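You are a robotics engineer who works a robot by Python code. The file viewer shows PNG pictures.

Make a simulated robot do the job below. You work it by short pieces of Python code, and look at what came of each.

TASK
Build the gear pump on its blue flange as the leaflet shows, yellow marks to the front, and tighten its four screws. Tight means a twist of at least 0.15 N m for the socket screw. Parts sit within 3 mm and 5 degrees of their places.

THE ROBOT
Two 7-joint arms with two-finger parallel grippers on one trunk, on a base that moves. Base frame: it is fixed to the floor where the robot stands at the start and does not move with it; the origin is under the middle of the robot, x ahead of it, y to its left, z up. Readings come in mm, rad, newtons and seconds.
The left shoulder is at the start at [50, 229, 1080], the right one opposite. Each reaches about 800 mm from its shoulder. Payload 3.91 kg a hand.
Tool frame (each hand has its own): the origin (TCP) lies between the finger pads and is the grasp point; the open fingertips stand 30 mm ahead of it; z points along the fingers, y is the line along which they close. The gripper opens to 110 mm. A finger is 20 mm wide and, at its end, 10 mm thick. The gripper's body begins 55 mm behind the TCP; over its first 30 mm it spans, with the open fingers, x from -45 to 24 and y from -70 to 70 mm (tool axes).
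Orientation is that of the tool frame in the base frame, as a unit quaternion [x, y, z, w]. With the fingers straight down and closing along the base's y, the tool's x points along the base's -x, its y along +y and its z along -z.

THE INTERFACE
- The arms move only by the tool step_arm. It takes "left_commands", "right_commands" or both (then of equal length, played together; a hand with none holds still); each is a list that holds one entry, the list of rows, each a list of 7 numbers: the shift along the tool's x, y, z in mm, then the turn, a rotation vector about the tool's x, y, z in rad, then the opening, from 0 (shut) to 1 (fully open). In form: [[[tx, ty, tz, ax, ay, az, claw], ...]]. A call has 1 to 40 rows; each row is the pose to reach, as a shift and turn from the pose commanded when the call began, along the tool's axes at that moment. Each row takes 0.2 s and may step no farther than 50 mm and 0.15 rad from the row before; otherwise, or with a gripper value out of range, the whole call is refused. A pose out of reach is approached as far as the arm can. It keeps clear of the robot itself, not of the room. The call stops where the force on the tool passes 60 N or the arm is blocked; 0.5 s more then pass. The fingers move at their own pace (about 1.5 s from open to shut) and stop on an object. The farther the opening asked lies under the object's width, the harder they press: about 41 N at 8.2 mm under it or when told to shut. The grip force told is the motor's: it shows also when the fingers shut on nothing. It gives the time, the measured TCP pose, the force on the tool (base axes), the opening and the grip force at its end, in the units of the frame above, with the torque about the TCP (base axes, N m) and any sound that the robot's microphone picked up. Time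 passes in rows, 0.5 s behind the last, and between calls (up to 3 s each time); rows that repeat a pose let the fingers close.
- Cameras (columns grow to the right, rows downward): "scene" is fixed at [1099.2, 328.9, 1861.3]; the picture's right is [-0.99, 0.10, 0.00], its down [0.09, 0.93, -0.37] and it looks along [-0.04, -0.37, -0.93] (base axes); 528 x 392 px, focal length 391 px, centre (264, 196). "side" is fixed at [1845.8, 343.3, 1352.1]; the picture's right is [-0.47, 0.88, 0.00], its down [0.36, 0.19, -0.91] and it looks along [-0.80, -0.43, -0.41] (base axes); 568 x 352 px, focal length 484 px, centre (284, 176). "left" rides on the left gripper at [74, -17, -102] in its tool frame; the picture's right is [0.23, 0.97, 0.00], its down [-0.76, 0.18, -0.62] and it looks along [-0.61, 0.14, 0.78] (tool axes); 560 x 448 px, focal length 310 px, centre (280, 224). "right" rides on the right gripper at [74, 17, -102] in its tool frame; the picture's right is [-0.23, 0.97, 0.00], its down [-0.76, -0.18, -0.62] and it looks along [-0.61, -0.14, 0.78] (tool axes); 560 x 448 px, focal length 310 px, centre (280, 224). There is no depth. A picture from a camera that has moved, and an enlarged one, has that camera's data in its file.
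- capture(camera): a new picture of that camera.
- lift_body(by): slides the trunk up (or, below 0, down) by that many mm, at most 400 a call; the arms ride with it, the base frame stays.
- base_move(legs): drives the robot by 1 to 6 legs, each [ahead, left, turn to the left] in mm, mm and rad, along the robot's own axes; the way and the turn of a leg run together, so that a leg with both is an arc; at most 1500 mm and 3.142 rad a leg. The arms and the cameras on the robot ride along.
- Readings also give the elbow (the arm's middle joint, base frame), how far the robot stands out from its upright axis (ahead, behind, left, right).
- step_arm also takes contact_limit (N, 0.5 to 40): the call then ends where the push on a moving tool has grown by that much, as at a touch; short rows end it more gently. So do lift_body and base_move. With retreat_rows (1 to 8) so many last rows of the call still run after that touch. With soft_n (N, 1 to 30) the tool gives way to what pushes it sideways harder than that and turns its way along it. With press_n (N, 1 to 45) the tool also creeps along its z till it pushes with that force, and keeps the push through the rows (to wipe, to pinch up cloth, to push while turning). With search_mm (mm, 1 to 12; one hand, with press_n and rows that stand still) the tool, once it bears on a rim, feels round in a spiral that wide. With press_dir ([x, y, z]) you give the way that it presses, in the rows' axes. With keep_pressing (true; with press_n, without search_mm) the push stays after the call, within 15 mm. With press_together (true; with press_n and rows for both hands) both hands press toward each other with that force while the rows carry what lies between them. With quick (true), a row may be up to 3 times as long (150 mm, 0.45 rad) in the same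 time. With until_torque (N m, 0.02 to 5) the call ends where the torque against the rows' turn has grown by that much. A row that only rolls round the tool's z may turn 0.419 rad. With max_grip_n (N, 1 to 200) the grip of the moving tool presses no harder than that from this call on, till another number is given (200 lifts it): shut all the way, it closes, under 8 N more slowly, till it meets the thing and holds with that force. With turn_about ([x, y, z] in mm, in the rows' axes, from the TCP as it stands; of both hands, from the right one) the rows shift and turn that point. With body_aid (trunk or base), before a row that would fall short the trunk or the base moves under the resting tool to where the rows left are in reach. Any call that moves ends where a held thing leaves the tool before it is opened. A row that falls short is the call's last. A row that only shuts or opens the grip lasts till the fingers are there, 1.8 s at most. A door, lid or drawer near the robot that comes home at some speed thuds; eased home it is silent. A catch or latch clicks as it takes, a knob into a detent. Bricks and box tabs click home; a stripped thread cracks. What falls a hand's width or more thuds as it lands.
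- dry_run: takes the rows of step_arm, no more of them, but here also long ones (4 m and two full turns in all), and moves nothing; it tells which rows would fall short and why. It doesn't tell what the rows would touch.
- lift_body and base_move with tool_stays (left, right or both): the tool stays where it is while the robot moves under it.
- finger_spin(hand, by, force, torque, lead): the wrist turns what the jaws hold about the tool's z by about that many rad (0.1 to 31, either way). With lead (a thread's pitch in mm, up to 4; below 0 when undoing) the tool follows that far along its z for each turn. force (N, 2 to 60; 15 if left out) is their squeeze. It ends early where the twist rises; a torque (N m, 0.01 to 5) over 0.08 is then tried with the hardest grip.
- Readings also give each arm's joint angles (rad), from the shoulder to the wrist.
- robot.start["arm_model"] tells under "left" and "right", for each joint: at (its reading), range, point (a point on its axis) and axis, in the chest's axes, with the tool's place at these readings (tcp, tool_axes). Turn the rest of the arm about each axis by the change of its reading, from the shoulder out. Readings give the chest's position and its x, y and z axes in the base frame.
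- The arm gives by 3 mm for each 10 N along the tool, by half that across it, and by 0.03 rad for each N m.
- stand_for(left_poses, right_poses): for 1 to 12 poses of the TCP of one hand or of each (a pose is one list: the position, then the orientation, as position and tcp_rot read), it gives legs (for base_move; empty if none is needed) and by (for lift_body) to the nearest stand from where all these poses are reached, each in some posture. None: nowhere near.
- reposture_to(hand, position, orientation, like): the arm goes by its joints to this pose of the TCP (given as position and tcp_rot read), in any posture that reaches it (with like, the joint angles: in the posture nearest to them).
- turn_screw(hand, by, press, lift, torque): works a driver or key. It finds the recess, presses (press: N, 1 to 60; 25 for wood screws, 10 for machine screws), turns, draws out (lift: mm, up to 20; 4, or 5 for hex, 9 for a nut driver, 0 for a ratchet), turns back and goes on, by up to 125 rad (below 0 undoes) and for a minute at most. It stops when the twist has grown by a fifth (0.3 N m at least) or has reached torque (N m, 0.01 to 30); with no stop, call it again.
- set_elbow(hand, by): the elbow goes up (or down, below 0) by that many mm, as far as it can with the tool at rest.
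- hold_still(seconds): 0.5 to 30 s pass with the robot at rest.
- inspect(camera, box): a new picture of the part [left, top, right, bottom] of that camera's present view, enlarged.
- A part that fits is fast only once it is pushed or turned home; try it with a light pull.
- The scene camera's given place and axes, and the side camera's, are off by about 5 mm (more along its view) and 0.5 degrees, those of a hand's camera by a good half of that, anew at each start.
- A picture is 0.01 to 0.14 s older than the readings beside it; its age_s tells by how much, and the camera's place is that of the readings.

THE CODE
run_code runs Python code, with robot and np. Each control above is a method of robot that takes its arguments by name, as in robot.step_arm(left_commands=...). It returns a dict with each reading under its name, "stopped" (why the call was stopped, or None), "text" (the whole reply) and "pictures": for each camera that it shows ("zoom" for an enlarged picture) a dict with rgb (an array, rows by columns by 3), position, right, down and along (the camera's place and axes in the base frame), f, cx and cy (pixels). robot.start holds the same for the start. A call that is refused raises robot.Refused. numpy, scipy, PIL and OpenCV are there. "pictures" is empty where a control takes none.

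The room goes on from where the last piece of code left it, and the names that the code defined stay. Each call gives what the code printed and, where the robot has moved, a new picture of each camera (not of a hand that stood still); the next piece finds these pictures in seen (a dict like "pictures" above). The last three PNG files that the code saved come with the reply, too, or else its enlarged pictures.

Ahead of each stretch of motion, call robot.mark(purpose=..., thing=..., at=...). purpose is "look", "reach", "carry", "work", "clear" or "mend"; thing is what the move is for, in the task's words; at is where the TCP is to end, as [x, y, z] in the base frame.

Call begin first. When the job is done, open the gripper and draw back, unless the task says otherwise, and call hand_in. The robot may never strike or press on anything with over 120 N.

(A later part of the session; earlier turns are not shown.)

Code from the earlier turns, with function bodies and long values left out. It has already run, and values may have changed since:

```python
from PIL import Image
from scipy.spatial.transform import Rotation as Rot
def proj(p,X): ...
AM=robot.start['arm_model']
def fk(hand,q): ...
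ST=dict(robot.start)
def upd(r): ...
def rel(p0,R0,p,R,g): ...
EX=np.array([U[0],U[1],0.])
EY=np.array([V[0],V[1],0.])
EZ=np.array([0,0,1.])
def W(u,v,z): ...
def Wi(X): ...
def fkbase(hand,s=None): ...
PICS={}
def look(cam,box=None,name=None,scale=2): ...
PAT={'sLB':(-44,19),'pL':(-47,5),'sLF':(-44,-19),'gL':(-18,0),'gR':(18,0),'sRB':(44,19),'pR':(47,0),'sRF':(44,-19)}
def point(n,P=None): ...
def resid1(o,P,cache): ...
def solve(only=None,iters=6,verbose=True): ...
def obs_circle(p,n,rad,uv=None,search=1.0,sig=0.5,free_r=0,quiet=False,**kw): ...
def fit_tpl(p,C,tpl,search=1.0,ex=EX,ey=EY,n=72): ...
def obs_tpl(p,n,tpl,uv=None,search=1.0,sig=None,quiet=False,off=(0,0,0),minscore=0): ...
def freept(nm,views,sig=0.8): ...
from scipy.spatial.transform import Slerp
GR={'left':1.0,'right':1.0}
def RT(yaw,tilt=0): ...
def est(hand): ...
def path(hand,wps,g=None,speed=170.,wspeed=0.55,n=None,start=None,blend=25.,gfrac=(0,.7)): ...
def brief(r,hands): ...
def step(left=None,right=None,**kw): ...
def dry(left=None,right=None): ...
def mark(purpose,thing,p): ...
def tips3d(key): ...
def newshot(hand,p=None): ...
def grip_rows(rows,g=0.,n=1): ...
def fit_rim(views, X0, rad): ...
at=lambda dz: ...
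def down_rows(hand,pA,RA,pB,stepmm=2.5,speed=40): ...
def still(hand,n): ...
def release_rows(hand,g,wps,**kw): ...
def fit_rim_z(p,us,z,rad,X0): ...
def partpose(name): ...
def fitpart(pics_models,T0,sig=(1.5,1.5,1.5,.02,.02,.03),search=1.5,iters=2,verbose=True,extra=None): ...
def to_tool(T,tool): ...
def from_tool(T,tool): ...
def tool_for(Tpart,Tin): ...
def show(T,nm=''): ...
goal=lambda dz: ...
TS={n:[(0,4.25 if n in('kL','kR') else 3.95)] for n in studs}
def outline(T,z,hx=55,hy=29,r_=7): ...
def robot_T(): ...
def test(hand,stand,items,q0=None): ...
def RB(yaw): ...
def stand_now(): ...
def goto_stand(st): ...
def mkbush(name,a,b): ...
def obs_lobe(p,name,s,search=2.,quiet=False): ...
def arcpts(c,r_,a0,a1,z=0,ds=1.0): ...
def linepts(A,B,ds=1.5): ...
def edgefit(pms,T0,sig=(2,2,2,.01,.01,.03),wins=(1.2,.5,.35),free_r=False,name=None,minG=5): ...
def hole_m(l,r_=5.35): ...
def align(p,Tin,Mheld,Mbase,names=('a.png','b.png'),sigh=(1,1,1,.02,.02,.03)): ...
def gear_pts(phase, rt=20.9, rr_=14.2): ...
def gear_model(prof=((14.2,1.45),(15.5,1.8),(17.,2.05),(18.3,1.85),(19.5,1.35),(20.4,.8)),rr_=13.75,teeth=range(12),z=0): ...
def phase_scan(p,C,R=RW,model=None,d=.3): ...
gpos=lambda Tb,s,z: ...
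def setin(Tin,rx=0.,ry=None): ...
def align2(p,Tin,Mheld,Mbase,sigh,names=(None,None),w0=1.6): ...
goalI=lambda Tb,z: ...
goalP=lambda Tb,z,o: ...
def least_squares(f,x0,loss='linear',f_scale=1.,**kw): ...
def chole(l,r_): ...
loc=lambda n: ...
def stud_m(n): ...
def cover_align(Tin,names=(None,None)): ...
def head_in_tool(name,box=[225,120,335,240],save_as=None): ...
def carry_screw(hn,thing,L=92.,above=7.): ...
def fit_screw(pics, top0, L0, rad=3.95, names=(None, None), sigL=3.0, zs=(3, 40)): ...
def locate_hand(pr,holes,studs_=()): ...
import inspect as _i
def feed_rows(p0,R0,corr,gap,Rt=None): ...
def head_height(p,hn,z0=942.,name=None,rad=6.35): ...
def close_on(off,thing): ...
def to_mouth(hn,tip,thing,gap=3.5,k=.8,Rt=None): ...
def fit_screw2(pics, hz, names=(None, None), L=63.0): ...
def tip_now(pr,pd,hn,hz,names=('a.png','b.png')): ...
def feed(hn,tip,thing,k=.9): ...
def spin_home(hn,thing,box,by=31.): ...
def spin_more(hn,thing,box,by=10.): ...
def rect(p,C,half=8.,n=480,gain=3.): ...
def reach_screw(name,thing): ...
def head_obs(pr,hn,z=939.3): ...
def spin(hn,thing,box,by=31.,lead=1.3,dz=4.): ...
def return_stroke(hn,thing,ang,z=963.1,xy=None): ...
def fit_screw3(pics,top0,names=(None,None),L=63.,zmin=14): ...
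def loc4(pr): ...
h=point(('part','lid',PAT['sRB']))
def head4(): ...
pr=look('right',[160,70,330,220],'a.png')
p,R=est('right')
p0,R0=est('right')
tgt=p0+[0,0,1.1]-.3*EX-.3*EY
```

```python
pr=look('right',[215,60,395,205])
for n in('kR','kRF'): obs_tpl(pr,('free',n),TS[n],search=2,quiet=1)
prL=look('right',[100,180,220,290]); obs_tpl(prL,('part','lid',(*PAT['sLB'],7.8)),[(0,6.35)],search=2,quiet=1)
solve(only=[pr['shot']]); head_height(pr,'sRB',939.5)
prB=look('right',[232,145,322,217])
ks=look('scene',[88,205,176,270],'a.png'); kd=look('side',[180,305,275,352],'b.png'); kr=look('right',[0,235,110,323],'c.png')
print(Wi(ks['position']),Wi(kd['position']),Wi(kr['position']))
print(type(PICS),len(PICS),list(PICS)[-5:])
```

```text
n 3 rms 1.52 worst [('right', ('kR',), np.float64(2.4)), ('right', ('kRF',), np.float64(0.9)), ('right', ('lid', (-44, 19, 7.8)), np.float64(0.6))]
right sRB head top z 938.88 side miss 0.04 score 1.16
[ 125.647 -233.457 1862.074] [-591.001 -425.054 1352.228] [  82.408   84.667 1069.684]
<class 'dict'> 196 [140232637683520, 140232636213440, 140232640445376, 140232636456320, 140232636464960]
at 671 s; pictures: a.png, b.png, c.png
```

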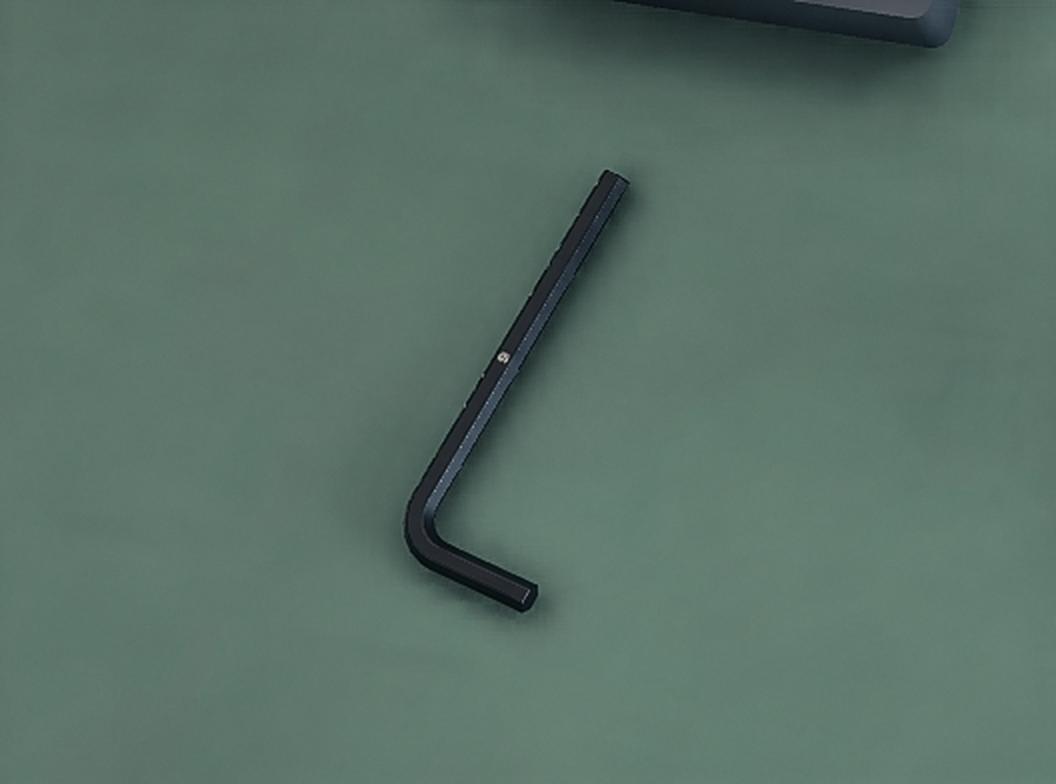

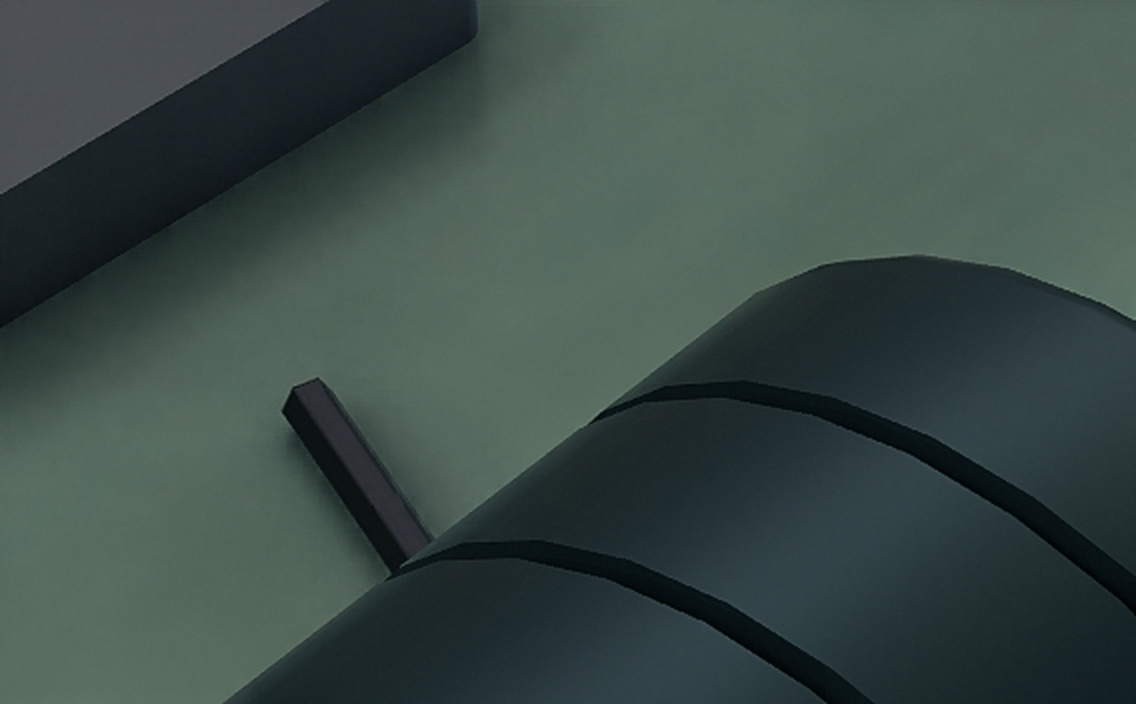

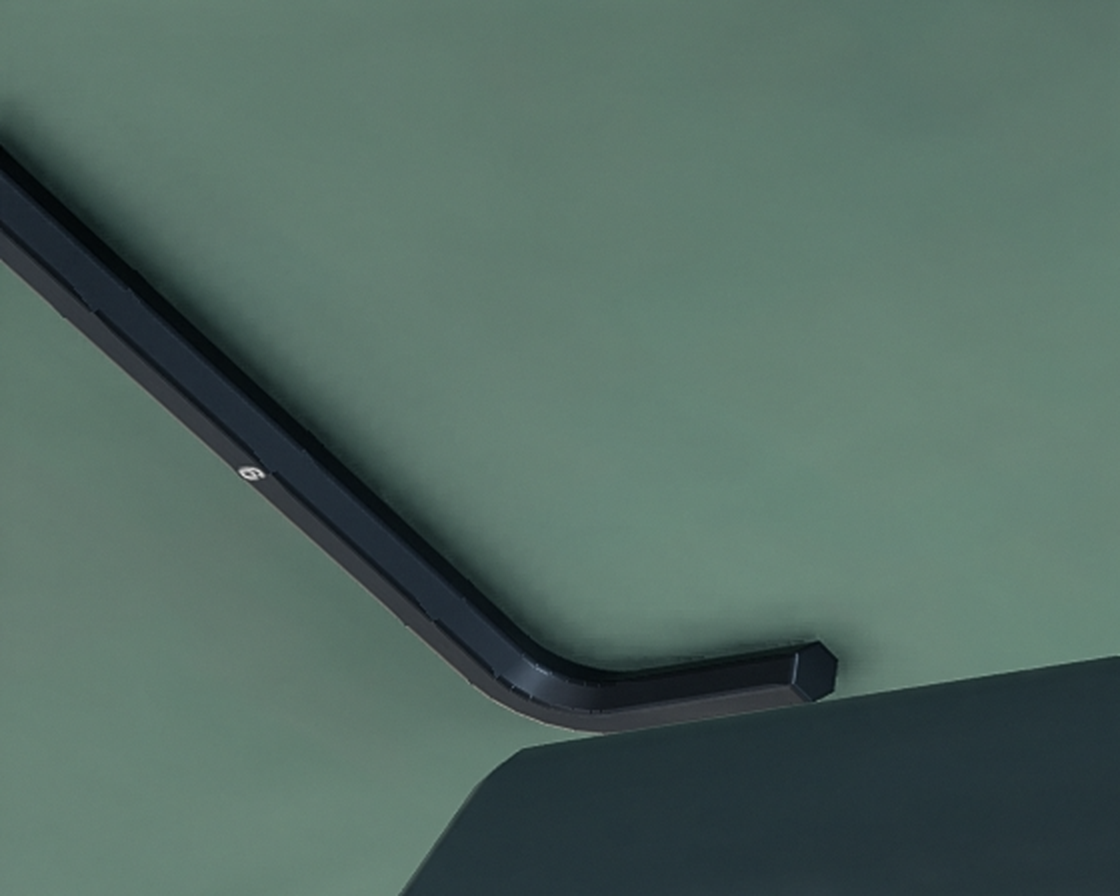

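```python
byt={}
for k,p in PICS.items():
    if p['cam']=='right' and p.get('shot') and p['shot'][1]>430: byt.setdefault(p['shot'][1],[]).append(p)
print({k:len(v) for k,v in byt.items()})
def inpic(p,X,m=40):
    u=proj(p,X); H,Wd=np.array(p['rgb']).shape[:2]; return m<u[0]<Wd-m and m<u[1]<H-m
def hexview(p,hn,srch=2.5):
    h=point(('part','lid',PAT[hn])); C,s=fit_tpl(p,h+[0,0,7.8],[(0,6.35)],srch); return rect(p,C,half=7.,n=420,gain=3.5),C
sel={'sLB':byt[555.3][0],'sLF':byt[555.3][0],'sRF':byt[633.5][-1],'sRB':prB}
ims=[]
for hn,p in sel.items():
    im,C=hexview(p,hn); ims.append(im); print(hn,Wi(C))
Image.fromarray(np.vstack([np.hstack(ims[:2]),np.hstack(ims[2:])])).save('a.png')
Kc=W(-250,-10,856.5)
Image.fromarray(np.hstack([rect(p,Kc,half=70.,n=700,gain=2.) for p in(ks,kr)])).save('b.png')
```

```text
{431.9: 2, 435.9: 1, 502.1: 2, 504.6: 1, 555.3: 1, 559.5: 1, 560.2: 1, 564.4: 1, 565.4: 1, 569.3: 1, 633.5: 2, 636.2: 1, 670.6: 5}
sLB [-45.817  17.165 939.304]
sLF [-45.805 -20.873 939.304]
sRF [ 42.729 -20.747 939.304]
sRB [ 42.801  17.442 939.304]
at 671 s; pictures: a.png, b.png
```

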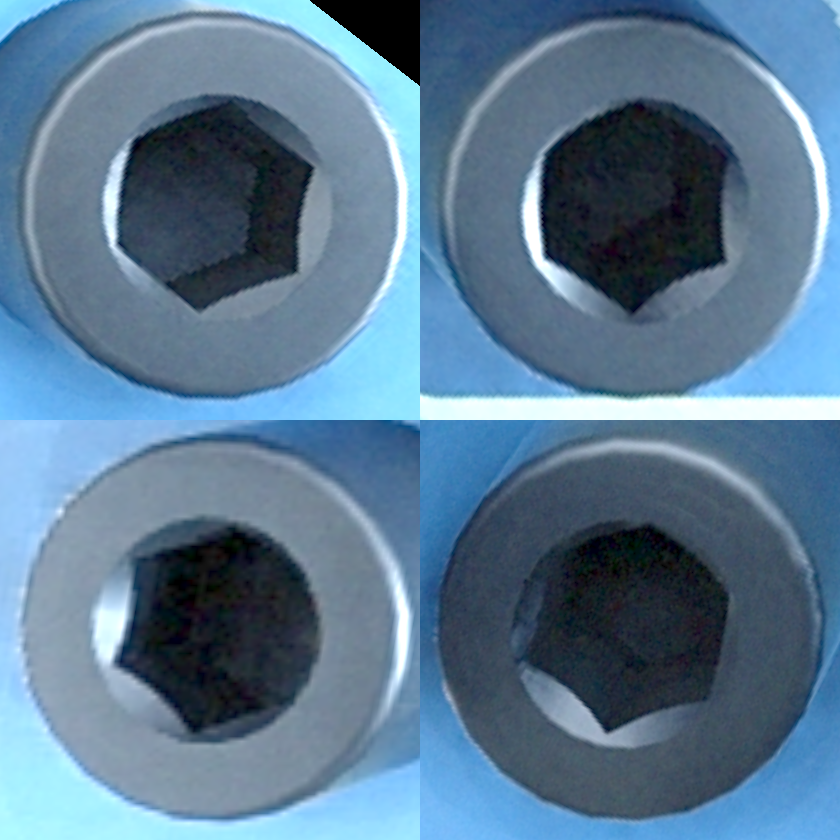

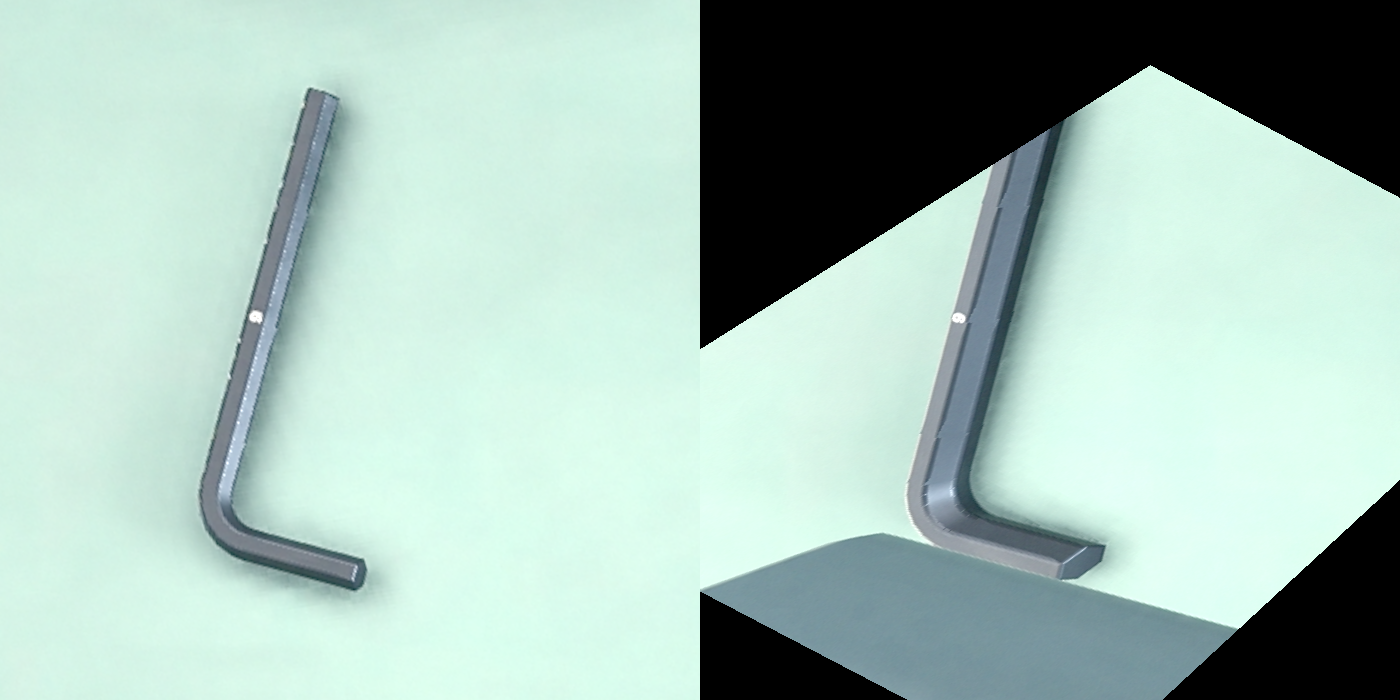

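```python
HEX={'sLB':21.3-60,'sLF':28.-60,'sRF':18.5-60,'sRB':19.5-60}
def dirv(deg): return np.cos(np.radians(deg))*EX+np.sin(np.radians(deg))*EY
px=lambda c,r:W(-250+(c-349.5)*140/699,-10-(r-349.5)*140/699,853.5)
Kcorner=px(201,537); Kend=px(316,88); Ka=(Kend-Kcorner)/np.linalg.norm(Kend-Kcorner); Kang=np.degrees(np.arctan2(Ka@EY,Ka@EX))
print(Wi(Kcorner),Wi(Kend),Kang)
D=52.; TIPT=np.array([D,-31.,27.7])
def Ruse(deg):
    a=dirv(deg); return Rot.from_matrix(np.c_[-a,EZ,np.cross(EZ,a)])
Rpick=RT(Kang-90); print(Rpick.as_matrix()[:,0]@Ka, Rpick.apply([0,-1,0])@dirv(Kang-90))
Ppick=Kcorner+Ka*D; Ppick[2]=850.5+30.7; print(Wi(Ppick))
HD={n:point(('part','lid',(*PAT[n],7.8))) for n in HEX}
for n in HEX: print(n,Wi(HD[n]+[0,0,4]-Ruse(HEX[n]).apply(TIPT)))
pl,Rl=est('left'); print(Wi(pl)); brief(ST,['left'])
seq=[(Ppick+[0,0,60],Rpick),(Ppick,Rpick),(Ppick+[0,0,80],Rpick)]
for n in HEX: seq+=[(HD[n]+[0,0,4]-Ruse(HEX[n]).apply(TIPT),Ruse(HEX[n])),(HD[n]-[0,0,4]-Ruse(HEX[n]-20).apply(TIPT),Ruse(HEX[n]-20))]
print(robot.dry_run(left_commands=[[rel(pl,Rl,p,R,.2) for p,R in seq]])['text'])
# where the four heads would lie in the right camera's picture
pR,RR=est('right'); cam=look('right')
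for P in [W(170,45,1040),W(155,40,1030),W(180,30,1040)]:
    print(Wi(P),[proj(cam,HD[n]-(P-pR)).round() for n in HEX])
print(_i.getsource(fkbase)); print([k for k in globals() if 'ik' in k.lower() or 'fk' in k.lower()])
```

```text
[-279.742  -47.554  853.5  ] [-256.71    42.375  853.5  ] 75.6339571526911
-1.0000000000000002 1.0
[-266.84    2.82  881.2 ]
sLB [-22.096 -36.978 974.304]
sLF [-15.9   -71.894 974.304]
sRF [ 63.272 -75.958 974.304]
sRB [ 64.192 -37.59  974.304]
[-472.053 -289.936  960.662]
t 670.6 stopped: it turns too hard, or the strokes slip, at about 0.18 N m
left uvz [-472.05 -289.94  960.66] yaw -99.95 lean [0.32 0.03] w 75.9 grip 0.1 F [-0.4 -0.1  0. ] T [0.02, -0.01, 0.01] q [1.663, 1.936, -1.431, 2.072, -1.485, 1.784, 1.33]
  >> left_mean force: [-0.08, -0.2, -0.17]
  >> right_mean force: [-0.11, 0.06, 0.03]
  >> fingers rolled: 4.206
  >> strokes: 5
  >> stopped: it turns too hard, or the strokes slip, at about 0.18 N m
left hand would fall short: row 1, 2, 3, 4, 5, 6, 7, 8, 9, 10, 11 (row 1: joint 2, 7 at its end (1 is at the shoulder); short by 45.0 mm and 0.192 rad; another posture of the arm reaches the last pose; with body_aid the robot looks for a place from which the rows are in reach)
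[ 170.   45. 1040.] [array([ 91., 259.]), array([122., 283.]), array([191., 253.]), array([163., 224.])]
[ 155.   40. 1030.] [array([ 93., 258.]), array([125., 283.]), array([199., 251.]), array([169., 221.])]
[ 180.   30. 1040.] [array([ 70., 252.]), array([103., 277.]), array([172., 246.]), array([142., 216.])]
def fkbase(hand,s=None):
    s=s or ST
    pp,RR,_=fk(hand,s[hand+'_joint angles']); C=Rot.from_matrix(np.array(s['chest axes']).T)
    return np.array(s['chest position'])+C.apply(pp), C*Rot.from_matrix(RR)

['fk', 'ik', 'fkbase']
at 671 s; pictures: scene, side
```

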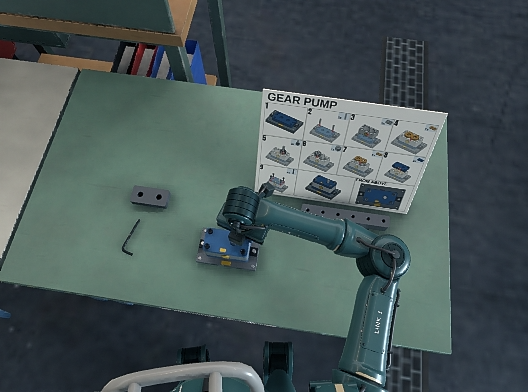

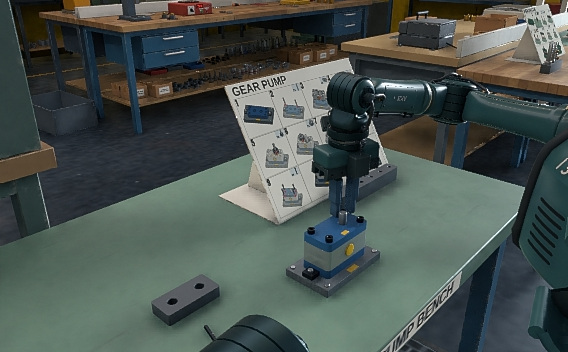

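```python
print('shoulder L',Wi(np.array(ST['chest position'])+np.array(ST['chest axes']).T@[50,229,0]),'elbow',Wi(np.array(ST['left_elbow'])),'chest',Wi(np.array(ST['chest position'])))
```

```text
shoulder L [-162.737 -429.858 1091.2  ] elbow [-436.704 -580.74  1084.5  ] chest [  71.645 -431.196 1091.2  ]
at 671 s; pictures: none, as the robot has not moved
```

```python
CH=Rot.from_matrix(np.array(ST['chest axes']).T); CP=np.array(ST['chest position'])
def ikb(hand,p,R,q0,elb=None,wq=.3):
    lo,hi=np.array(AM[hand]['range']).T; pc=CH.inv().apply(p-CP); Rc=(CH.inv()*R).as_matrix()
    def f(q):
        pp,RR,pts=fk(hand,q); r=[pp-pc,200*Rot.from_matrix(RR.T@Rc).as_rotvec(),wq*(q-q0)]
        if elb is not None: r.append([.05*((CP+CH.apply(pts[3]))[2]-elb)])
        return np.concatenate(r)
    s=least_squares(f,np.clip(q0,lo+.02,hi-.02),bounds=(lo+.01,hi-.01)); pts=fk(hand,s.x)[2]
    return s.x,np.linalg.norm(s.fun[:6]),Wi(CP+CH.apply(pts[3])),Wi(CP+CH.apply(pts[5]))
Zpi=Rot.from_rotvec([0,0,np.pi])
def track(hand,poses,q,n=12,show=True):
    for (pa,Ra),(pb,Rb) in zip(poses[:-1],poses[1:]):
        sl=Slerp([0,1],Rot.concatenate([Ra,Rb])); worst=0
        for t in np.linspace(0,1,n+1)[1:]:
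            q,e,el,wr=ikb(hand,pa+(pb-pa)*t,sl(t),q); worst=max(worst,e)
        if show: print('  ',Wi(pb).round(0),'q',q.round(2),'err %.1f'%worst,'elbow',el.round(0),'wrist',wr.round(0))
    return q
qL=np.array(ST['left_joint angles'])
for name,flip,d in(('camera at corner',False,52.),('camera at end',True,78.)):
    print(name); F=Zpi if flip else Rot.identity(); tt=np.array([d,-31,27.7]); pk=Kcorner+Ka*d; pk[2]=881.2
    poses=[(pl,Rl)]
    if not flip: poses+=[((pl+pk)/2+[0,0,60],RT(-237))]
    poses+=[(pk+[0,0,60],Rpick*F),(pk,Rpick*F),(pk+[0,0,110],Rpick*F)]
    for n in HEX: poses+=[(HD[n]+[0,0,4]-Ruse(HEX[n]).apply(tt),Ruse(HEX[n])*F),(HD[n]-[0,0,4]-Ruse(HEX[n]-20).apply(tt),Ruse(HEX[n]-20)*F)]
    track('left',poses,qL)
    print(robot.dry_run(left_commands=[[rel(pl,Rl,p,R,.2) for p,R in poses[1:]]])['text'])
```

```text
camera at corner
   [-369. -144.  981.] q [ 1.68  1.38 -1.42  2.01 -1.44  1.79 -0.57] err 0.0 elbow [-473. -417. 1103.] wrist [-369. -144. 1171.]
   [-267.    3.  941.] q [ 1.59  0.82 -1.47  1.63 -1.55  1.69 -2.79] err 0.0 elbow [-419. -254. 1097.] wrist [-267.    3. 1131.]
   [-267.    3.  881.] q [ 1.48  0.83 -1.51  1.64 -1.63  1.57 -2.79] err 0.0 elbow [-420. -256. 1073.] wrist [-267.    3. 1071.]
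   [-267.    3.  991.] q [ 1.67  0.8  -1.43  1.6  -1.49  1.78 -2.79] err 0.0 elbow [-415. -251. 1117.] wrist [-267.    3. 1181.]
   [-22. -37. 974.] q [ 1.92  0.72 -1.97  2.41 -2.85  0.76 -2.99] err 87.3 elbow [-397. -241. 1169.] wrist [-116. -179. 1080.]
   [-42. -42. 966.] q [ 2.05  0.84 -2.16  2.26 -2.85  0.1  -2.99] err 105.2 elbow [-419. -281. 1183.] wrist [-178. -134. 1079.]
   [-16. -72. 974.] q [ 1.86  0.64 -1.9   2.5  -2.85  1.04 -2.99] err 103.4 elbow [-381. -219. 1158.] wrist [ -92. -212. 1077.]
   [-35. -79. 966.] q [ 2.06  0.86 -2.11  2.47 -2.85  0.43 -2.99] err 101.5 elbow [-422. -286. 1183.] wrist [-154. -192. 1085.]
   [ 63. -76. 974.] q [ 1.81  0.41 -1.83  2.44 -2.85  1.06 -2.99] err 99.7 elbow [-326. -174. 1157.] wrist [ -40. -215. 1075.]
   [ 43. -80. 966.] q [ 1.94  0.62 -1.98  2.36 -2.85  0.41 -2.99] err 98.7 elbow [-375. -221. 1179.] wrist [ -96. -170. 1080.]
   [ 64. -38. 974.] q [ 1.82  0.41 -1.86  2.31 -2.85  0.95 -2.99] err 97.1 elbow [-325. -174. 1159.] wrist [ -37. -178. 1073.]
   [ 44. -42. 966.] q [ 1.92  0.58 -1.99  2.22 -2.85  0.32 -2.99] err 97.2 elbow [-367. -212. 1176.] wrist [ -95. -132. 1076.]
left hand would fall short: row 2, 3, 4, 5, 6, 7, 8, 9, 10, 11 (row 2: joint 3, 7 at its end (1 is at the shoulder); short by 12.0 mm and 0.279 rad; another posture of the arm reaches the last pose; with body_aid the robot looks for a place from which the rows are in reach)
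camera at end
   [-260.   28.  941.] q [ 1.61  0.74 -1.5   1.52 -1.55  1.67  0.32] err 0.0 elbow [-404. -234. 1102.] wrist [-260.   28. 1131.]
   [-260.   28.  881.] q [ 1.51  0.75 -1.54  1.53 -1.62  1.55  0.32] err 0.0 elbow [-405. -236. 1077.] wrist [-260.   28. 1071.]
   [-260.   28.  991.] q [ 1.69  0.73 -1.47  1.48 -1.5   1.76  0.31] err 0.0 elbow [-400. -232. 1123.] wrist [-260.   28. 1181.]
   [ -2. -53. 974.] q [ 0.06  0.25 -0.52  2.39 -2.6   0.74 -1.73] err 8.7 elbow [-235. -409.  790.] wrist [-121. -202.  974.]
   [-29. -64. 966.] q [ 0.25  0.63 -0.53  2.26 -1.68  0.57 -2.19] err 0.0 elbow [-351. -388.  848.] wrist [-191. -163.  966.]
   [  6. -86. 974.] q [-0.16  0.08 -0.55  2.5  -2.83  0.78 -1.81] err 1.6 elbow [-170. -466.  783.] wrist [ -94. -246.  973.]
   [-19. -99. 966.] q [ 0.01  0.48 -0.42  2.44 -2.05  0.67 -2.02] err 1.6 elbow [-301. -439.  813.] wrist [-169. -216.  966.]
   [ 83. -93. 974.] q [-0.13 -0.04 -0.71  2.41 -2.82  0.82 -1.91] err 0.0 elbow [-133. -449.  783.] wrist [ -43. -235.  974.]
   [  56. -103.  966.] q [ 0.12  0.31 -0.6   2.35 -2.1   0.77 -2.06] err 0.0 elbow [-255. -395.  797.] wrist [-111. -193.  966.]
   [ 84. -54. 974.] q [-0.02 -0.08 -0.66  2.3  -2.79  0.81 -1.9 ] err 0.0 elbow [-127. -414.  783.] wrist [ -39. -199.  974.]
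   [ 57. -64. 966.] q [ 0.2   0.24 -0.58  2.23 -2.06  0.78 -2.09] err 0.0 elbow [-241. -368.  797.] wrist [-108. -158.  966.]
every row is in reach
at 671 s; pictures: scene, side
```

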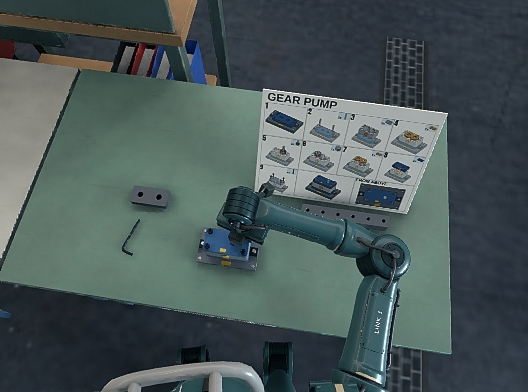

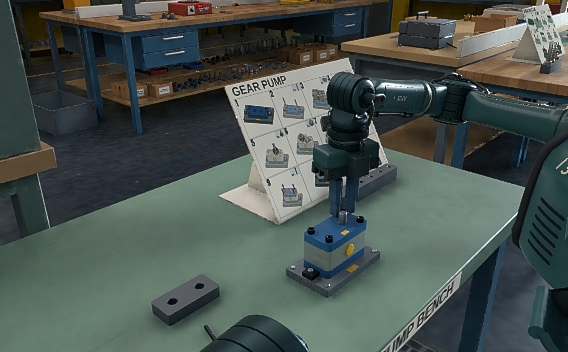

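```python
D=72.; TT=np.array([D,-31,27.7]); RU=lambda deg:Ruse(deg)*Zpi; RP=Rpick*Zpi
TIPT=Zpi.inv().apply(TT); print(TIPT)
pk=Kcorner+Ka*D; pk[2]=881.2
q1=track('left',[(pl,Rl),(pk+[0,0,50],RP),(pk,RP),(pk+[0,0,80],RP)],qL)
hov=HD['sLB']+[0,0,28]-RU(HEX['sLB']).apply(TIPT)-dirv(HEX['sLB']+90)*25
for el in(1040,1080,1120):
    q2,e,E,Wr=ikb('left',hov,RU(HEX['sLB']),np.array([1.5,.8,-1.5,2.2,-.5,-.7,1.2]),elb=el,wq=.02); print(el,q2.round(2),round(e,1),E.round(0),Wr.round(0))
q2,e,E,Wr=ikb('left',hov,RU(HEX['sLB']),np.array([1.5,.8,-1.5,2.2,-.5,-.7,1.2]),elb=1080,wq=.02)
def fkb(q):
    pp,RR,pts=fk('left',q); return CP+CH.apply(pp),CH*Rot.from_matrix(RR),pts
for t in np.linspace(0,1,9):
    p,R,pts=fkb(q1+(q2-q1)*t); print('%.2f'%t,'tcp',Wi(p).round(0),'key tip',Wi(p+R.apply(TIPT)).round(0),'cam',Wi(p+R.apply([74,-17,-102])).round(0),'body low',min((p+R.apply([x,y,-55]))[2] for x in(-45,24) for y in(-70,70)).round(0))
poses=[(hov,RU(HEX['sLB']))]
for n in HEX: poses+=[(HD[n]+[0,0,4]-RU(HEX[n]).apply(TIPT),RU(HEX[n])),(HD[n]-[0,0,4]-RU(HEX[n]-20).apply(TIPT),RU(HEX[n]-20))]
track('left',poses,q2)
for P in [W(160,0,1035),W(150,5,1030)]:
    print(Wi(P),[(proj(cam,HD[n]-(P-pR)).round(),proj(cam,HD[n]+[0,0,35]-(P-pR)).round()) for n in HEX])
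```

```text
[-72.   31.   27.7]
   [-262.   22.  931.] q [ 1.59  0.77 -1.51  1.55 -1.56  1.65  0.33] err 0.0 elbow [-408. -239. 1098.] wrist [-262.   22. 1121.]
   [-262.   22.  881.] q [ 1.51  0.77 -1.55  1.55 -1.61  1.55  0.32] err 0.0 elbow [-408. -240. 1078.] wrist [-262.   22. 1071.]
   [-262.   22.  961.] q [ 1.64  0.76 -1.49  1.54 -1.52  1.7   0.32] err 0.0 elbow [-406. -238. 1110.] wrist [-262.   22. 1151.]
1040 [ 0.99  0.91 -1.41  2.49 -0.34 -0.65  2.99] 0.3 [-427. -309.  981.] [-141. -217.  999.]
1080 [ 0.99  0.91 -1.41  2.49 -0.34 -0.65  2.99] 0.6 [-427. -309.  981.] [-141. -217.  999.]
1120 [ 0.99  0.91 -1.41  2.49 -0.33 -0.65  2.99] 0.8 [-427. -308.  982.] [-141. -217.  999.]
0.00 tcp [-262.   22.  961.] key tip [-250.  -55.  933.] cam [-260.   98. 1063.] body low 1016.0
0.12 tcp [-184.   18.  936.] key tip [-145.  -52.  914.] cam [-231.   85. 1033.] body low 964.0
0.25 tcp [-110.    2.  933.] key tip [-50. -56. 934.] cam [-203.   58.  999.] body low 934.0
0.38 tcp [-50. -19. 948.] key tip [ 16. -54. 983.] cam [-171.   17.  965.] body low 922.0
0.50 tcp [-10. -37. 974.] key tip [  44.  -41. 1037.] cam [-133.  -36.  941.] body low 937.0
0.62 tcp [   9.  -49. 1000.] key tip [  35.  -16. 1071.] cam [-92. -92. 936.] body low 975.0
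0.75 tcp [  10.  -55. 1016.] key tip [   5.    9. 1069.] cam [ -56. -143.  952.] body low 962.0
0.88 tcp [  -2.  -59. 1016.] key tip [ -31.   17. 1030.] cam [ -33. -178.  984.] body low 940.0
1.00 tcp [-22. -69. 999.] key tip [-61.  -2. 968.] cam [ -28. -195. 1016.] body low 929.0
   [ -6. -49. 974.] q [ 0.93  0.82 -1.41  2.39 -0.41 -0.63  2.99] err 0.0 elbow [-409. -295.  958.] wrist [-125. -198.  974.]
   [-32. -59. 966.] q [ 0.88  0.98 -1.28  2.24 -0.32  0.03  2.99] err 0.0 elbow [-436. -336.  977.] wrist [-194. -157.  966.]
   [  1. -82. 974.] q [ 0.71  0.73 -1.32  2.5  -0.45 -0.86  2.8 ] err 0.7 elbow [-385. -312.  909.] wrist [-100. -243.  974.]
   [-23. -95. 966.] q [ 0.75  1.01 -1.25  2.42 -0.34 -0.22  2.91] err 0.5 elbow [-436. -357.  962.] wrist [-173. -212.  966.]
   [ 78. -89. 974.] q [ 0.78  0.51 -1.41  2.4  -0.37 -0.84  2.72] err 0.0 elbow [-336. -263.  895.] wrist [ -48. -232.  974.]
   [ 53. -97. 966.] q [ 0.93  0.77 -1.43  2.33 -0.2  -0.24  2.79] err 0.0 elbow [-399. -284.  952.] wrist [-114. -188.  966.]
   [ 79. -51. 974.] q [ 0.84  0.49 -1.38  2.29 -0.32 -0.78  2.75] err 0.0 elbow [-332. -247.  905.] wrist [ -44. -195.  974.]
   [ 54. -59. 966.] q [ 0.98  0.71 -1.42  2.22 -0.17 -0.2   2.81] err 0.0 elbow [-390. -266.  957.] wrist [-111. -153.  966.]
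[ 160.   -0. 1035.] [(array([ 53., 225.]), array([ 26., 254.])), (array([ 90., 254.]), array([ 69., 284.])), (array([165., 217.]), array([150., 246.])), (array([130., 182.]), array([110., 209.]))]
[ 150.    5. 1030.] [(array([ 63., 228.]), array([ 36., 258.])), (array([ 99., 258.]), array([ 79., 289.])), (array([177., 221.]), array([163., 251.])), (array([143., 185.]), array([123., 213.]))]
at 671 s; pictures: none, as the robot has not moved
```

```python
lo,hi=np.array(AM['left']['range']).T
CP0=CP.copy()
def sweep(p,R,q0,els):
    out=[]
    for el in els:
        def f(q):
            pp,RR,pts=fk('left',q); return np.r_[pp-CH.inv().apply(p-CP),200*Rot.from_matrix(RR.T@(CH.inv()*R).as_matrix()).as_rotvec(),.3*((CP+CH.apply(pts[3]))[2]-el),.01*(q-q0)]
        s=least_squares(f,q0); q=s.x; out.append((el,q,np.linalg.norm(s.fun[:7]),Wi(CP+CH.apply(fk('left',q)[2][3]))))
    return out
for lift in(0,70):
    CP=CP0+[0,0,lift]; print('trunk',lift)
    for name,F,d,q0,els in(('A',Rot.identity(),52.,np.array([1.4,.8,-1.5,2.3,-.4,-.75,.1]),(1030,1100)),('B',Zpi,62.,np.array([.1,.4,-.5,2.3,-2.,.7,-2.]),(790,820))):
        tt=np.array([d,-31,27.7])
        for n,da in(('sLB',0),('sLB',-20),('sLF',0),('sRF',0),('sRB',0),('sRB',-20)):
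            p=HD[n]+[0,0,0]-Ruse(HEX[n]+da).apply(tt)
            print(' ',name,n,da,'  '.join('%s e%.0f m%.2f'%(q.round(2),e,np.minimum(q-lo,hi-q).min()) for el,q,e,E in sweep(p,Ruse(HEX[n]+da)*F,q0,[x+lift for x in els])))
CP=CP0
pkA=Kcorner+Ka*52; pkA[2]=881.2
rr=path('left',[((pl+pkA)/2+[0,0,40],RT(-237)),(pkA+[0,0,40],Rpick)],g=.3,wspeed=.72); print(len(rr)); dry(left=rr)
```

```text
trunk 0
  A sLB 0 [ 1.31  0.86 -1.8   2.34 -0.64 -0.68  0.28] e0 m0.17  [ 1.65  0.75 -2.17  2.34 -0.76 -0.86  0.58] e0 m0.17
  A sLB -20 [ 1.24  1.   -1.64  2.18 -2.   -0.18  1.64] e0 m0.33  [ 1.67  0.92 -2.14  2.18 -1.65 -0.44  1.42] e0 m0.33
  A sLF 0 [ 1.33  0.78 -1.92  2.48 -0.62 -1.01  0.2 ] e0 m0.03  [ 1.65  0.65 -2.24  2.48 -0.65 -1.18  0.45] e0 m0.03
  A sRF 0 [ 1.37  0.53 -1.92  2.38 -0.56 -1.    0.2 ] e0 m0.13  [ 1.64  0.41 -2.16  2.38 -0.59 -1.15  0.47] e0 m0.13
  A sRB 0 [ 1.37  0.52 -1.86  2.27 -0.53 -0.9   0.22] e0 m0.25  [ 1.64  0.42 -2.11  2.27 -0.57 -1.04  0.5 ] e0 m0.25
  A sRB -20 [ 1.33  0.72 -1.76  2.17 -1.   -0.29  0.67] e0 m0.35  [ 1.64  0.63 -2.1   2.17 -1.16 -0.52  0.99] e0 m0.35
  B sLB 0 [ 0.06  0.25 -0.46  2.36 -2.5   0.73 -1.81] e0 m0.15  [ 0.21  0.48 -0.64  2.36 -2.71  0.59 -1.42] e0 m0.15
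  B sLB -20 [ 0.11  0.18 -0.19  2.22 -1.79  1.07 -2.31] e0 m0.30  [ 0.2   0.46 -0.37  2.22 -1.69  0.78 -2.25] e0 m0.30
  B sLF 0 [-0.04  0.28 -0.59  2.49 -2.91  0.71 -1.53] e0 m-0.05  [ 0.16  0.51 -0.78  2.49 -3.19  0.68 -1.06] e0 m-0.33
  B sRF 0 [ 0.12  0.23 -0.83  2.39 -2.98  0.71 -1.45] e0 m-0.12  [ 0.35  0.39 -1.02  2.39 -3.21  0.7  -1.01] e0 m-0.35
  B sRB 0 [ 0.18  0.15 -0.76  2.28 -2.89  0.71 -1.53] e0 m-0.03  [ 0.39  0.33 -0.96  2.28 -3.12  0.67 -1.08] e0 m-0.25
  B sRB -20 [ 0.17  0.12 -0.47  2.19 -2.03  0.92 -2.19] e0 m0.32  [ 0.34  0.38 -0.68  2.19 -2.02  0.65 -2.  ] e0 m0.32
trunk 70
  A sLB 0 [ 1.35  0.75 -2.09  2.21 -0.98 -0.82  0.58] e0 m0.31  [ 1.66  0.54 -2.45  2.21 -0.96 -1.09  0.8 ] e0 m0.11
  A sLB -20 [ 1.3   0.91 -1.94  2.06 -1.93 -0.42  1.48] e0 m0.46  [ 1.67  0.74 -2.41  2.06 -1.64 -0.72  1.36] e0 m0.16
  A sLF 0 [ 1.38  0.66 -2.22  2.33 -0.88 -1.14  0.45] e0 m0.18  [ 1.66  0.41 -2.53  2.33 -0.81 -1.41  0.7 ] e0 m0.04
  A sRF 0 [ 1.4   0.42 -2.19  2.24 -0.81 -1.11  0.46] e0 m0.27  [ 1.65  0.2  -2.44  2.24 -0.75 -1.35  0.71] e0 m0.12
  A sRB 0 [ 1.39  0.42 -2.12  2.13 -0.79 -1.01  0.49] e0 m0.38  [ 1.65  0.22 -2.39  2.13 -0.73 -1.23  0.75] e0 m0.18
  A sRB -20 [ 1.37  0.63 -2.03  2.04 -1.4  -0.5   1.02] e0 m0.47  [ 1.65  0.45 -2.37  2.04 -1.31 -0.8   1.13] e0 m0.19
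  B sLB 0 [-0.08  0.28 -0.47  2.22 -2.31  0.52 -2.11] e0 m0.29  [ 0.1   0.53 -0.7   2.22 -2.74  0.33 -1.48] e0 m0.12
  B sLB -20 [ 0.    0.25 -0.24  2.09 -1.65  0.94 -2.59] e0 m0.41  [ 0.1   0.51 -0.45  2.09 -1.49  0.66 -2.59] e0 m0.41
  B sLF 0 [-0.29  0.15 -0.46  2.34 -2.54  0.51 -2.11] e0 m0.18  [ 0.02  0.55 -0.81  2.34 -3.41  0.42 -0.93] e0 m-0.55
  B sRF 0 [-0.01  0.29 -0.83  2.25 -2.95  0.44 -1.56] e0 m-0.08  [ 0.27  0.48 -1.1   2.25 -3.49  0.47 -0.8 ] e0 m-0.63
  B sRB 0 [ 0.1   0.25 -0.82  2.14 -2.92  0.44 -1.53] e0 m-0.06  [ 0.33  0.42 -1.06  2.14 -3.39  0.44 -0.85] e0 m-0.53
  B sRB -20 [ 0.09  0.23 -0.54  2.07 -1.85  0.74 -2.45] e0 m0.45  [ 0.27  0.45 -0.78  2.07 -1.79  0.46 -2.33] e0 m0.45
36
dry: left hand would fall short: row 24, 25, 26, 27, 28, 29, 30, 31, 32, 33, 34, 35, 36 (row 24: joint 3, 7 at its end (1 is at the shoulder); short by 4.0 mm and 1.833 rad; another posture of the arm reaches the last pose; with body_aid the robot looks for a place from which the rows are in reach)
at 671 s; pictures: scene, side
```

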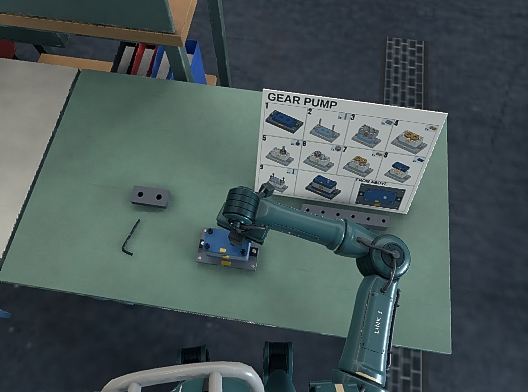

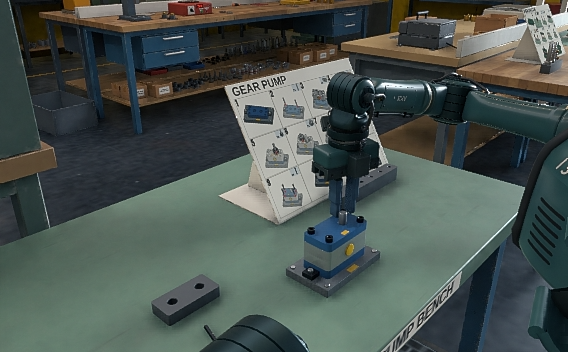

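```python
def unwrap(rows):
    out=[];prev=np.zeros(3)
    for r in rows:
        v=np.array(r[3:6]); a=np.linalg.norm(v)
        if a>1e-6:
            alt=v/a*(a-2*np.pi)
            if np.linalg.norm(alt-prev)<np.linalg.norm(v-prev): v=alt
        out.append([*r[:3],*map(float,v),r[6]]); prev=v
    return out
ok=dry(left=unwrap(rr))
if ok:
    pR,RR=est('right'); mark('clear','screw 4',pR+[0,0,65]); r=upd(robot.lift_body(by=65)); brief(r,['left','right'])
    CH=Rot.from_matrix(np.array(ST['chest axes']).T); CP=np.array(ST['chest position']); print(CP)
```

```text
dry: every row is in reach
t 672.0 stopped: None
left uvz [-472.12 -289.29 1024.29] yaw -99.96 lean [0.26 0.05] w 75.9 grip 0.1 F [-0.3  0.8  0.2] T [0.05, 0.02, 0.03] q [1.676, 1.936, -1.447, 2.073, -1.491, 1.782, 1.33]
right uvz [  42.77   18.54 1027.44] yaw 164.26 lean [-0.23  0.46] w 21.3 grip 0.0 F [0.8 0.7 0.7] T [0.02, 0.0, -0.04] q [1.545, 0.429, -1.347, 1.712, -1.573, 1.78, 1.763]
[1203.   510.6 1156.3]
at 672 s; pictures: scene, right, left, side
```

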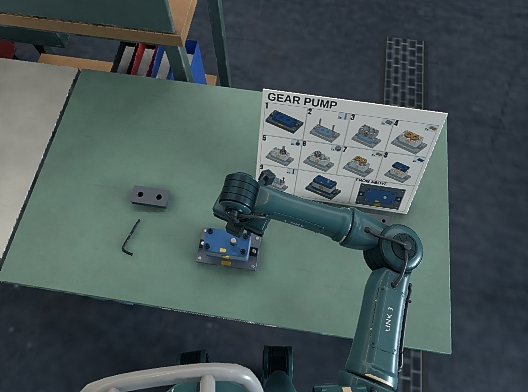

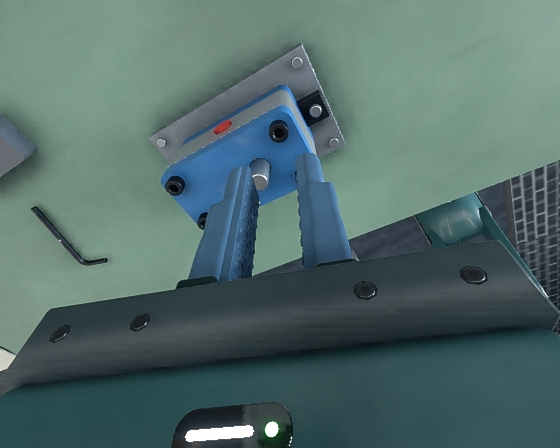

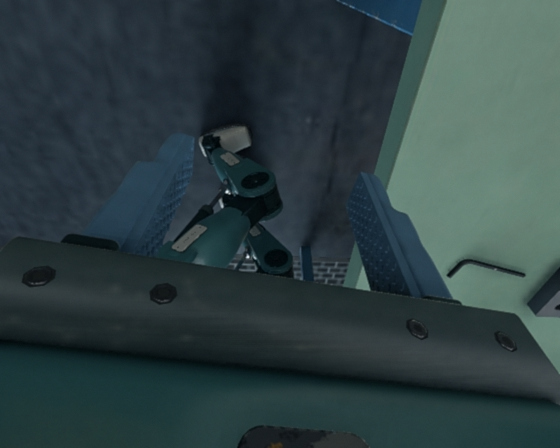

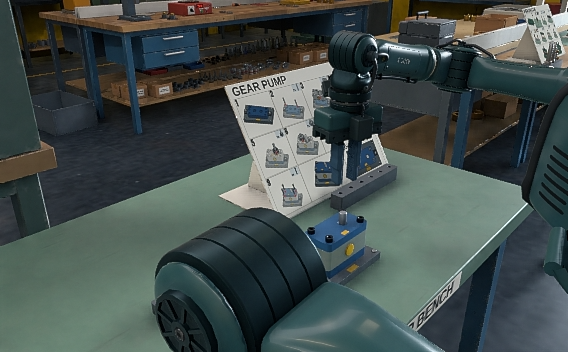

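```python
D=52.; TIPA=np.array([D,-31.,27.7])
pl,Rl=est('left'); qL=np.array(ST['left_joint angles'])
q1=track('left',[(pl,Rl),((pl+pkA)/2+[0,0,30],RT(-237)),(pkA+[0,0,25],Rpick),(pkA,Rpick),(pkA+[0,0,110],Rpick)],qL)
def report(q1,q2,n=11):
    for t in np.linspace(0,1,n):
        p,R,pts=fkb(q1+(q2-q1)*t); B=np.array([Wi(p+R.apply([x,y,z])) for x in(-45,24) for y in(-70,70) for z in(-55,-85)])
        print('%.2f'%t,'tcp',Wi(p).round(0),'tip',Wi(p+R.apply(TIPA)).round(0),'end',Wi(p+R.apply([D-93,0,27.7])).round(0),'cam',Wi(p+R.apply([74,-17,-102])).round(0),'body low',B[B[:,2].argmin()].round(0),'elbow',Wi(CP+CH.apply(pts[3])).round(0))
a0=HEX['sLB']
P2=HD['sLB']+[0,0,45]-Ruse(a0).apply(TIPA)-EX*45
q2,e,E,Wr=ikb('left',P2,Ruse(a0),np.array([1.4,.75,-2.05,2.2,-.95,-.8,.55]),elb=1120,wq=.02); print(Wi(P2),q2.round(2),e,E,Wr)
report(q1,q2)
```

```text
[-369. -143.  983.] q [ 1.61  1.42 -1.56  2.04 -1.54  1.61 -0.58] err 0.0 elbow [-473. -425. 1159.] wrist [-369. -143. 1173.]
   [-267.    3.  906.] q [ 1.49  0.83 -1.64  1.63 -1.64  1.44 -2.79] err 0.0 elbow [-419. -254. 1136.] wrist [-267.    3. 1096.]
   [-267.    3.  881.] q [ 1.44  0.82 -1.66  1.61 -1.67  1.39 -2.79] err 0.0 elbow [-417. -252. 1126.] wrist [-267.    3. 1071.]
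   [-267.    3.  991.] q [ 1.63  0.84 -1.57  1.65 -1.53  1.61 -2.79] err 0.0 elbow [-421. -255. 1169.] wrist [-267.    3. 1181.]
[ -67.096  -36.978 1015.304] [ 1.42  0.98 -1.99  2.32 -0.94 -0.62  0.58] 1.2789315663421332e-06 [-443.331 -300.002 1120.   ] [-185.934 -185.226 1015.286]
0.00 tcp [-267.    3.  991.] tip [-250.  -55.  963.] end [-257.   43.  963.] cam [-269.  -73. 1093.] body low [-205.  -38. 1046.] elbow [-421. -255. 1169.]
0.10 tcp [-226.    7.  971.] tip [-188.  -41.  945.] end [-223.   50.  947.] cam [-222.  -74. 1069.] body low [-302.  -24. 1012.] elbow [-423. -259. 1163.]
0.20 tcp [-184.    7.  959.] tip [-129.  -27.  943.] end [-190.   49.  934.] cam [-176.  -72. 1058.] body low [-255.  -47.  984.] elbow [-426. -263. 1158.]
0.30 tcp [-145.    3.  954.] tip [-80. -14. 954.] end [-156.   41.  924.] cam [-139.  -67. 1060.] body low [-243.  -15.  958.] elbow [-428. -267. 1153.]
0.40 tcp [-110.   -4.  955.] tip [-46.   0. 973.] end [-123.   26.  918.] cam [-115.  -58. 1070.] body low [-197.  -50.  939.] elbow [-431. -271. 1147.]
0.50 tcp [-82. -11. 962.] tip [-29.  14. 994.] end [-89.   8. 917.] cam [-107.  -47. 1082.] body low [-147.  -82.  936.] elbow [-433. -275. 1142.]
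0.60 tcp [-61. -18. 973.] tip [ -27.   26. 1010.] end [-58. -10. 925.] cam [-115.  -37. 1087.] body low [ -98. -108.  951.] elbow [-435. -280. 1138.]
0.70 tcp [-49. -24. 986.] tip [ -38.   34. 1017.] end [-31. -26. 940.] cam [-133.  -31. 1081.] body low [-139.  -13.  944.] elbow [-437. -285. 1133.]
0.80 tcp [-47. -28. 999.] tip [ -55.   36. 1013.] end [-14. -37. 963.] cam [-157.  -33. 1062.] body low [-117.  -48.  931.] elbow [-439. -290. 1128.]
0.90 tcp [ -53.  -32. 1009.] tip [ -74.   30. 1001.] end [ -8. -42. 989.] cam [-177.  -46. 1033.] body low [-90. -82. 931.] elbow [-441. -295. 1124.]
1.00 tcp [ -67.  -37. 1015.] tip [-90.  17. 984.] end [ -18.  -41. 1015.] cam [-189.  -70.  998.] body low [ -85. -131.  945.] elbow [-443. -300. 1120.]
at 672 s; pictures: none, as the robot has not moved
```

```python
pR,RR=est('right')
hovK=pkA+[0,0,22]
rl=unwrap(path('left',[((pl+pkA)/2+[0,0,30],RT(-237)),(hovK,Rpick)],g=22/110,wspeed=.7))
rrr=path('right',[(W(160,0,1035),RR)],speed=110)
print(len(rl),len(rrr))
if dry(left=rl,right=rrr):
    mark('reach','hex key',hovK); r=step(left=rl,right=rrr)
kl=look('left',[190,20,400,200],'a.png'); kd=look('side',[170,270,300,352],'b.png')
```

```text
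37 8
dry: every row is in reach
t 679.6 stopped: None
left uvz [-266.18    1.99  904.62] yaw -14.60 lean [-0.11  0.02] w 21.8 grip 0.0 F [ 0.2  0.8 -0.3] T [0.0, -0.02, -0.02] q [1.473, 0.822, -1.618, 1.628, -1.646, 1.456, -2.794]
right uvz [ 159.56   -1.98 1036.75] yaw 164.25 lean [-0.25  0.46] w 21.3 grip 0.0 F [-0.3  0.7  0.1] T [-0.01, 0.0, -0.03] q [1.562, 0.812, -1.314, 2.007, -1.477, 1.794, 1.688]
  >> left joints allow a turn about the tool's z of: [0.175, -5.76]
  >> right joints allow a turn about the tool's z of: [1.222, -4.712]
at 680 s; pictures: scene, right, left, side, a.png, b.png
```

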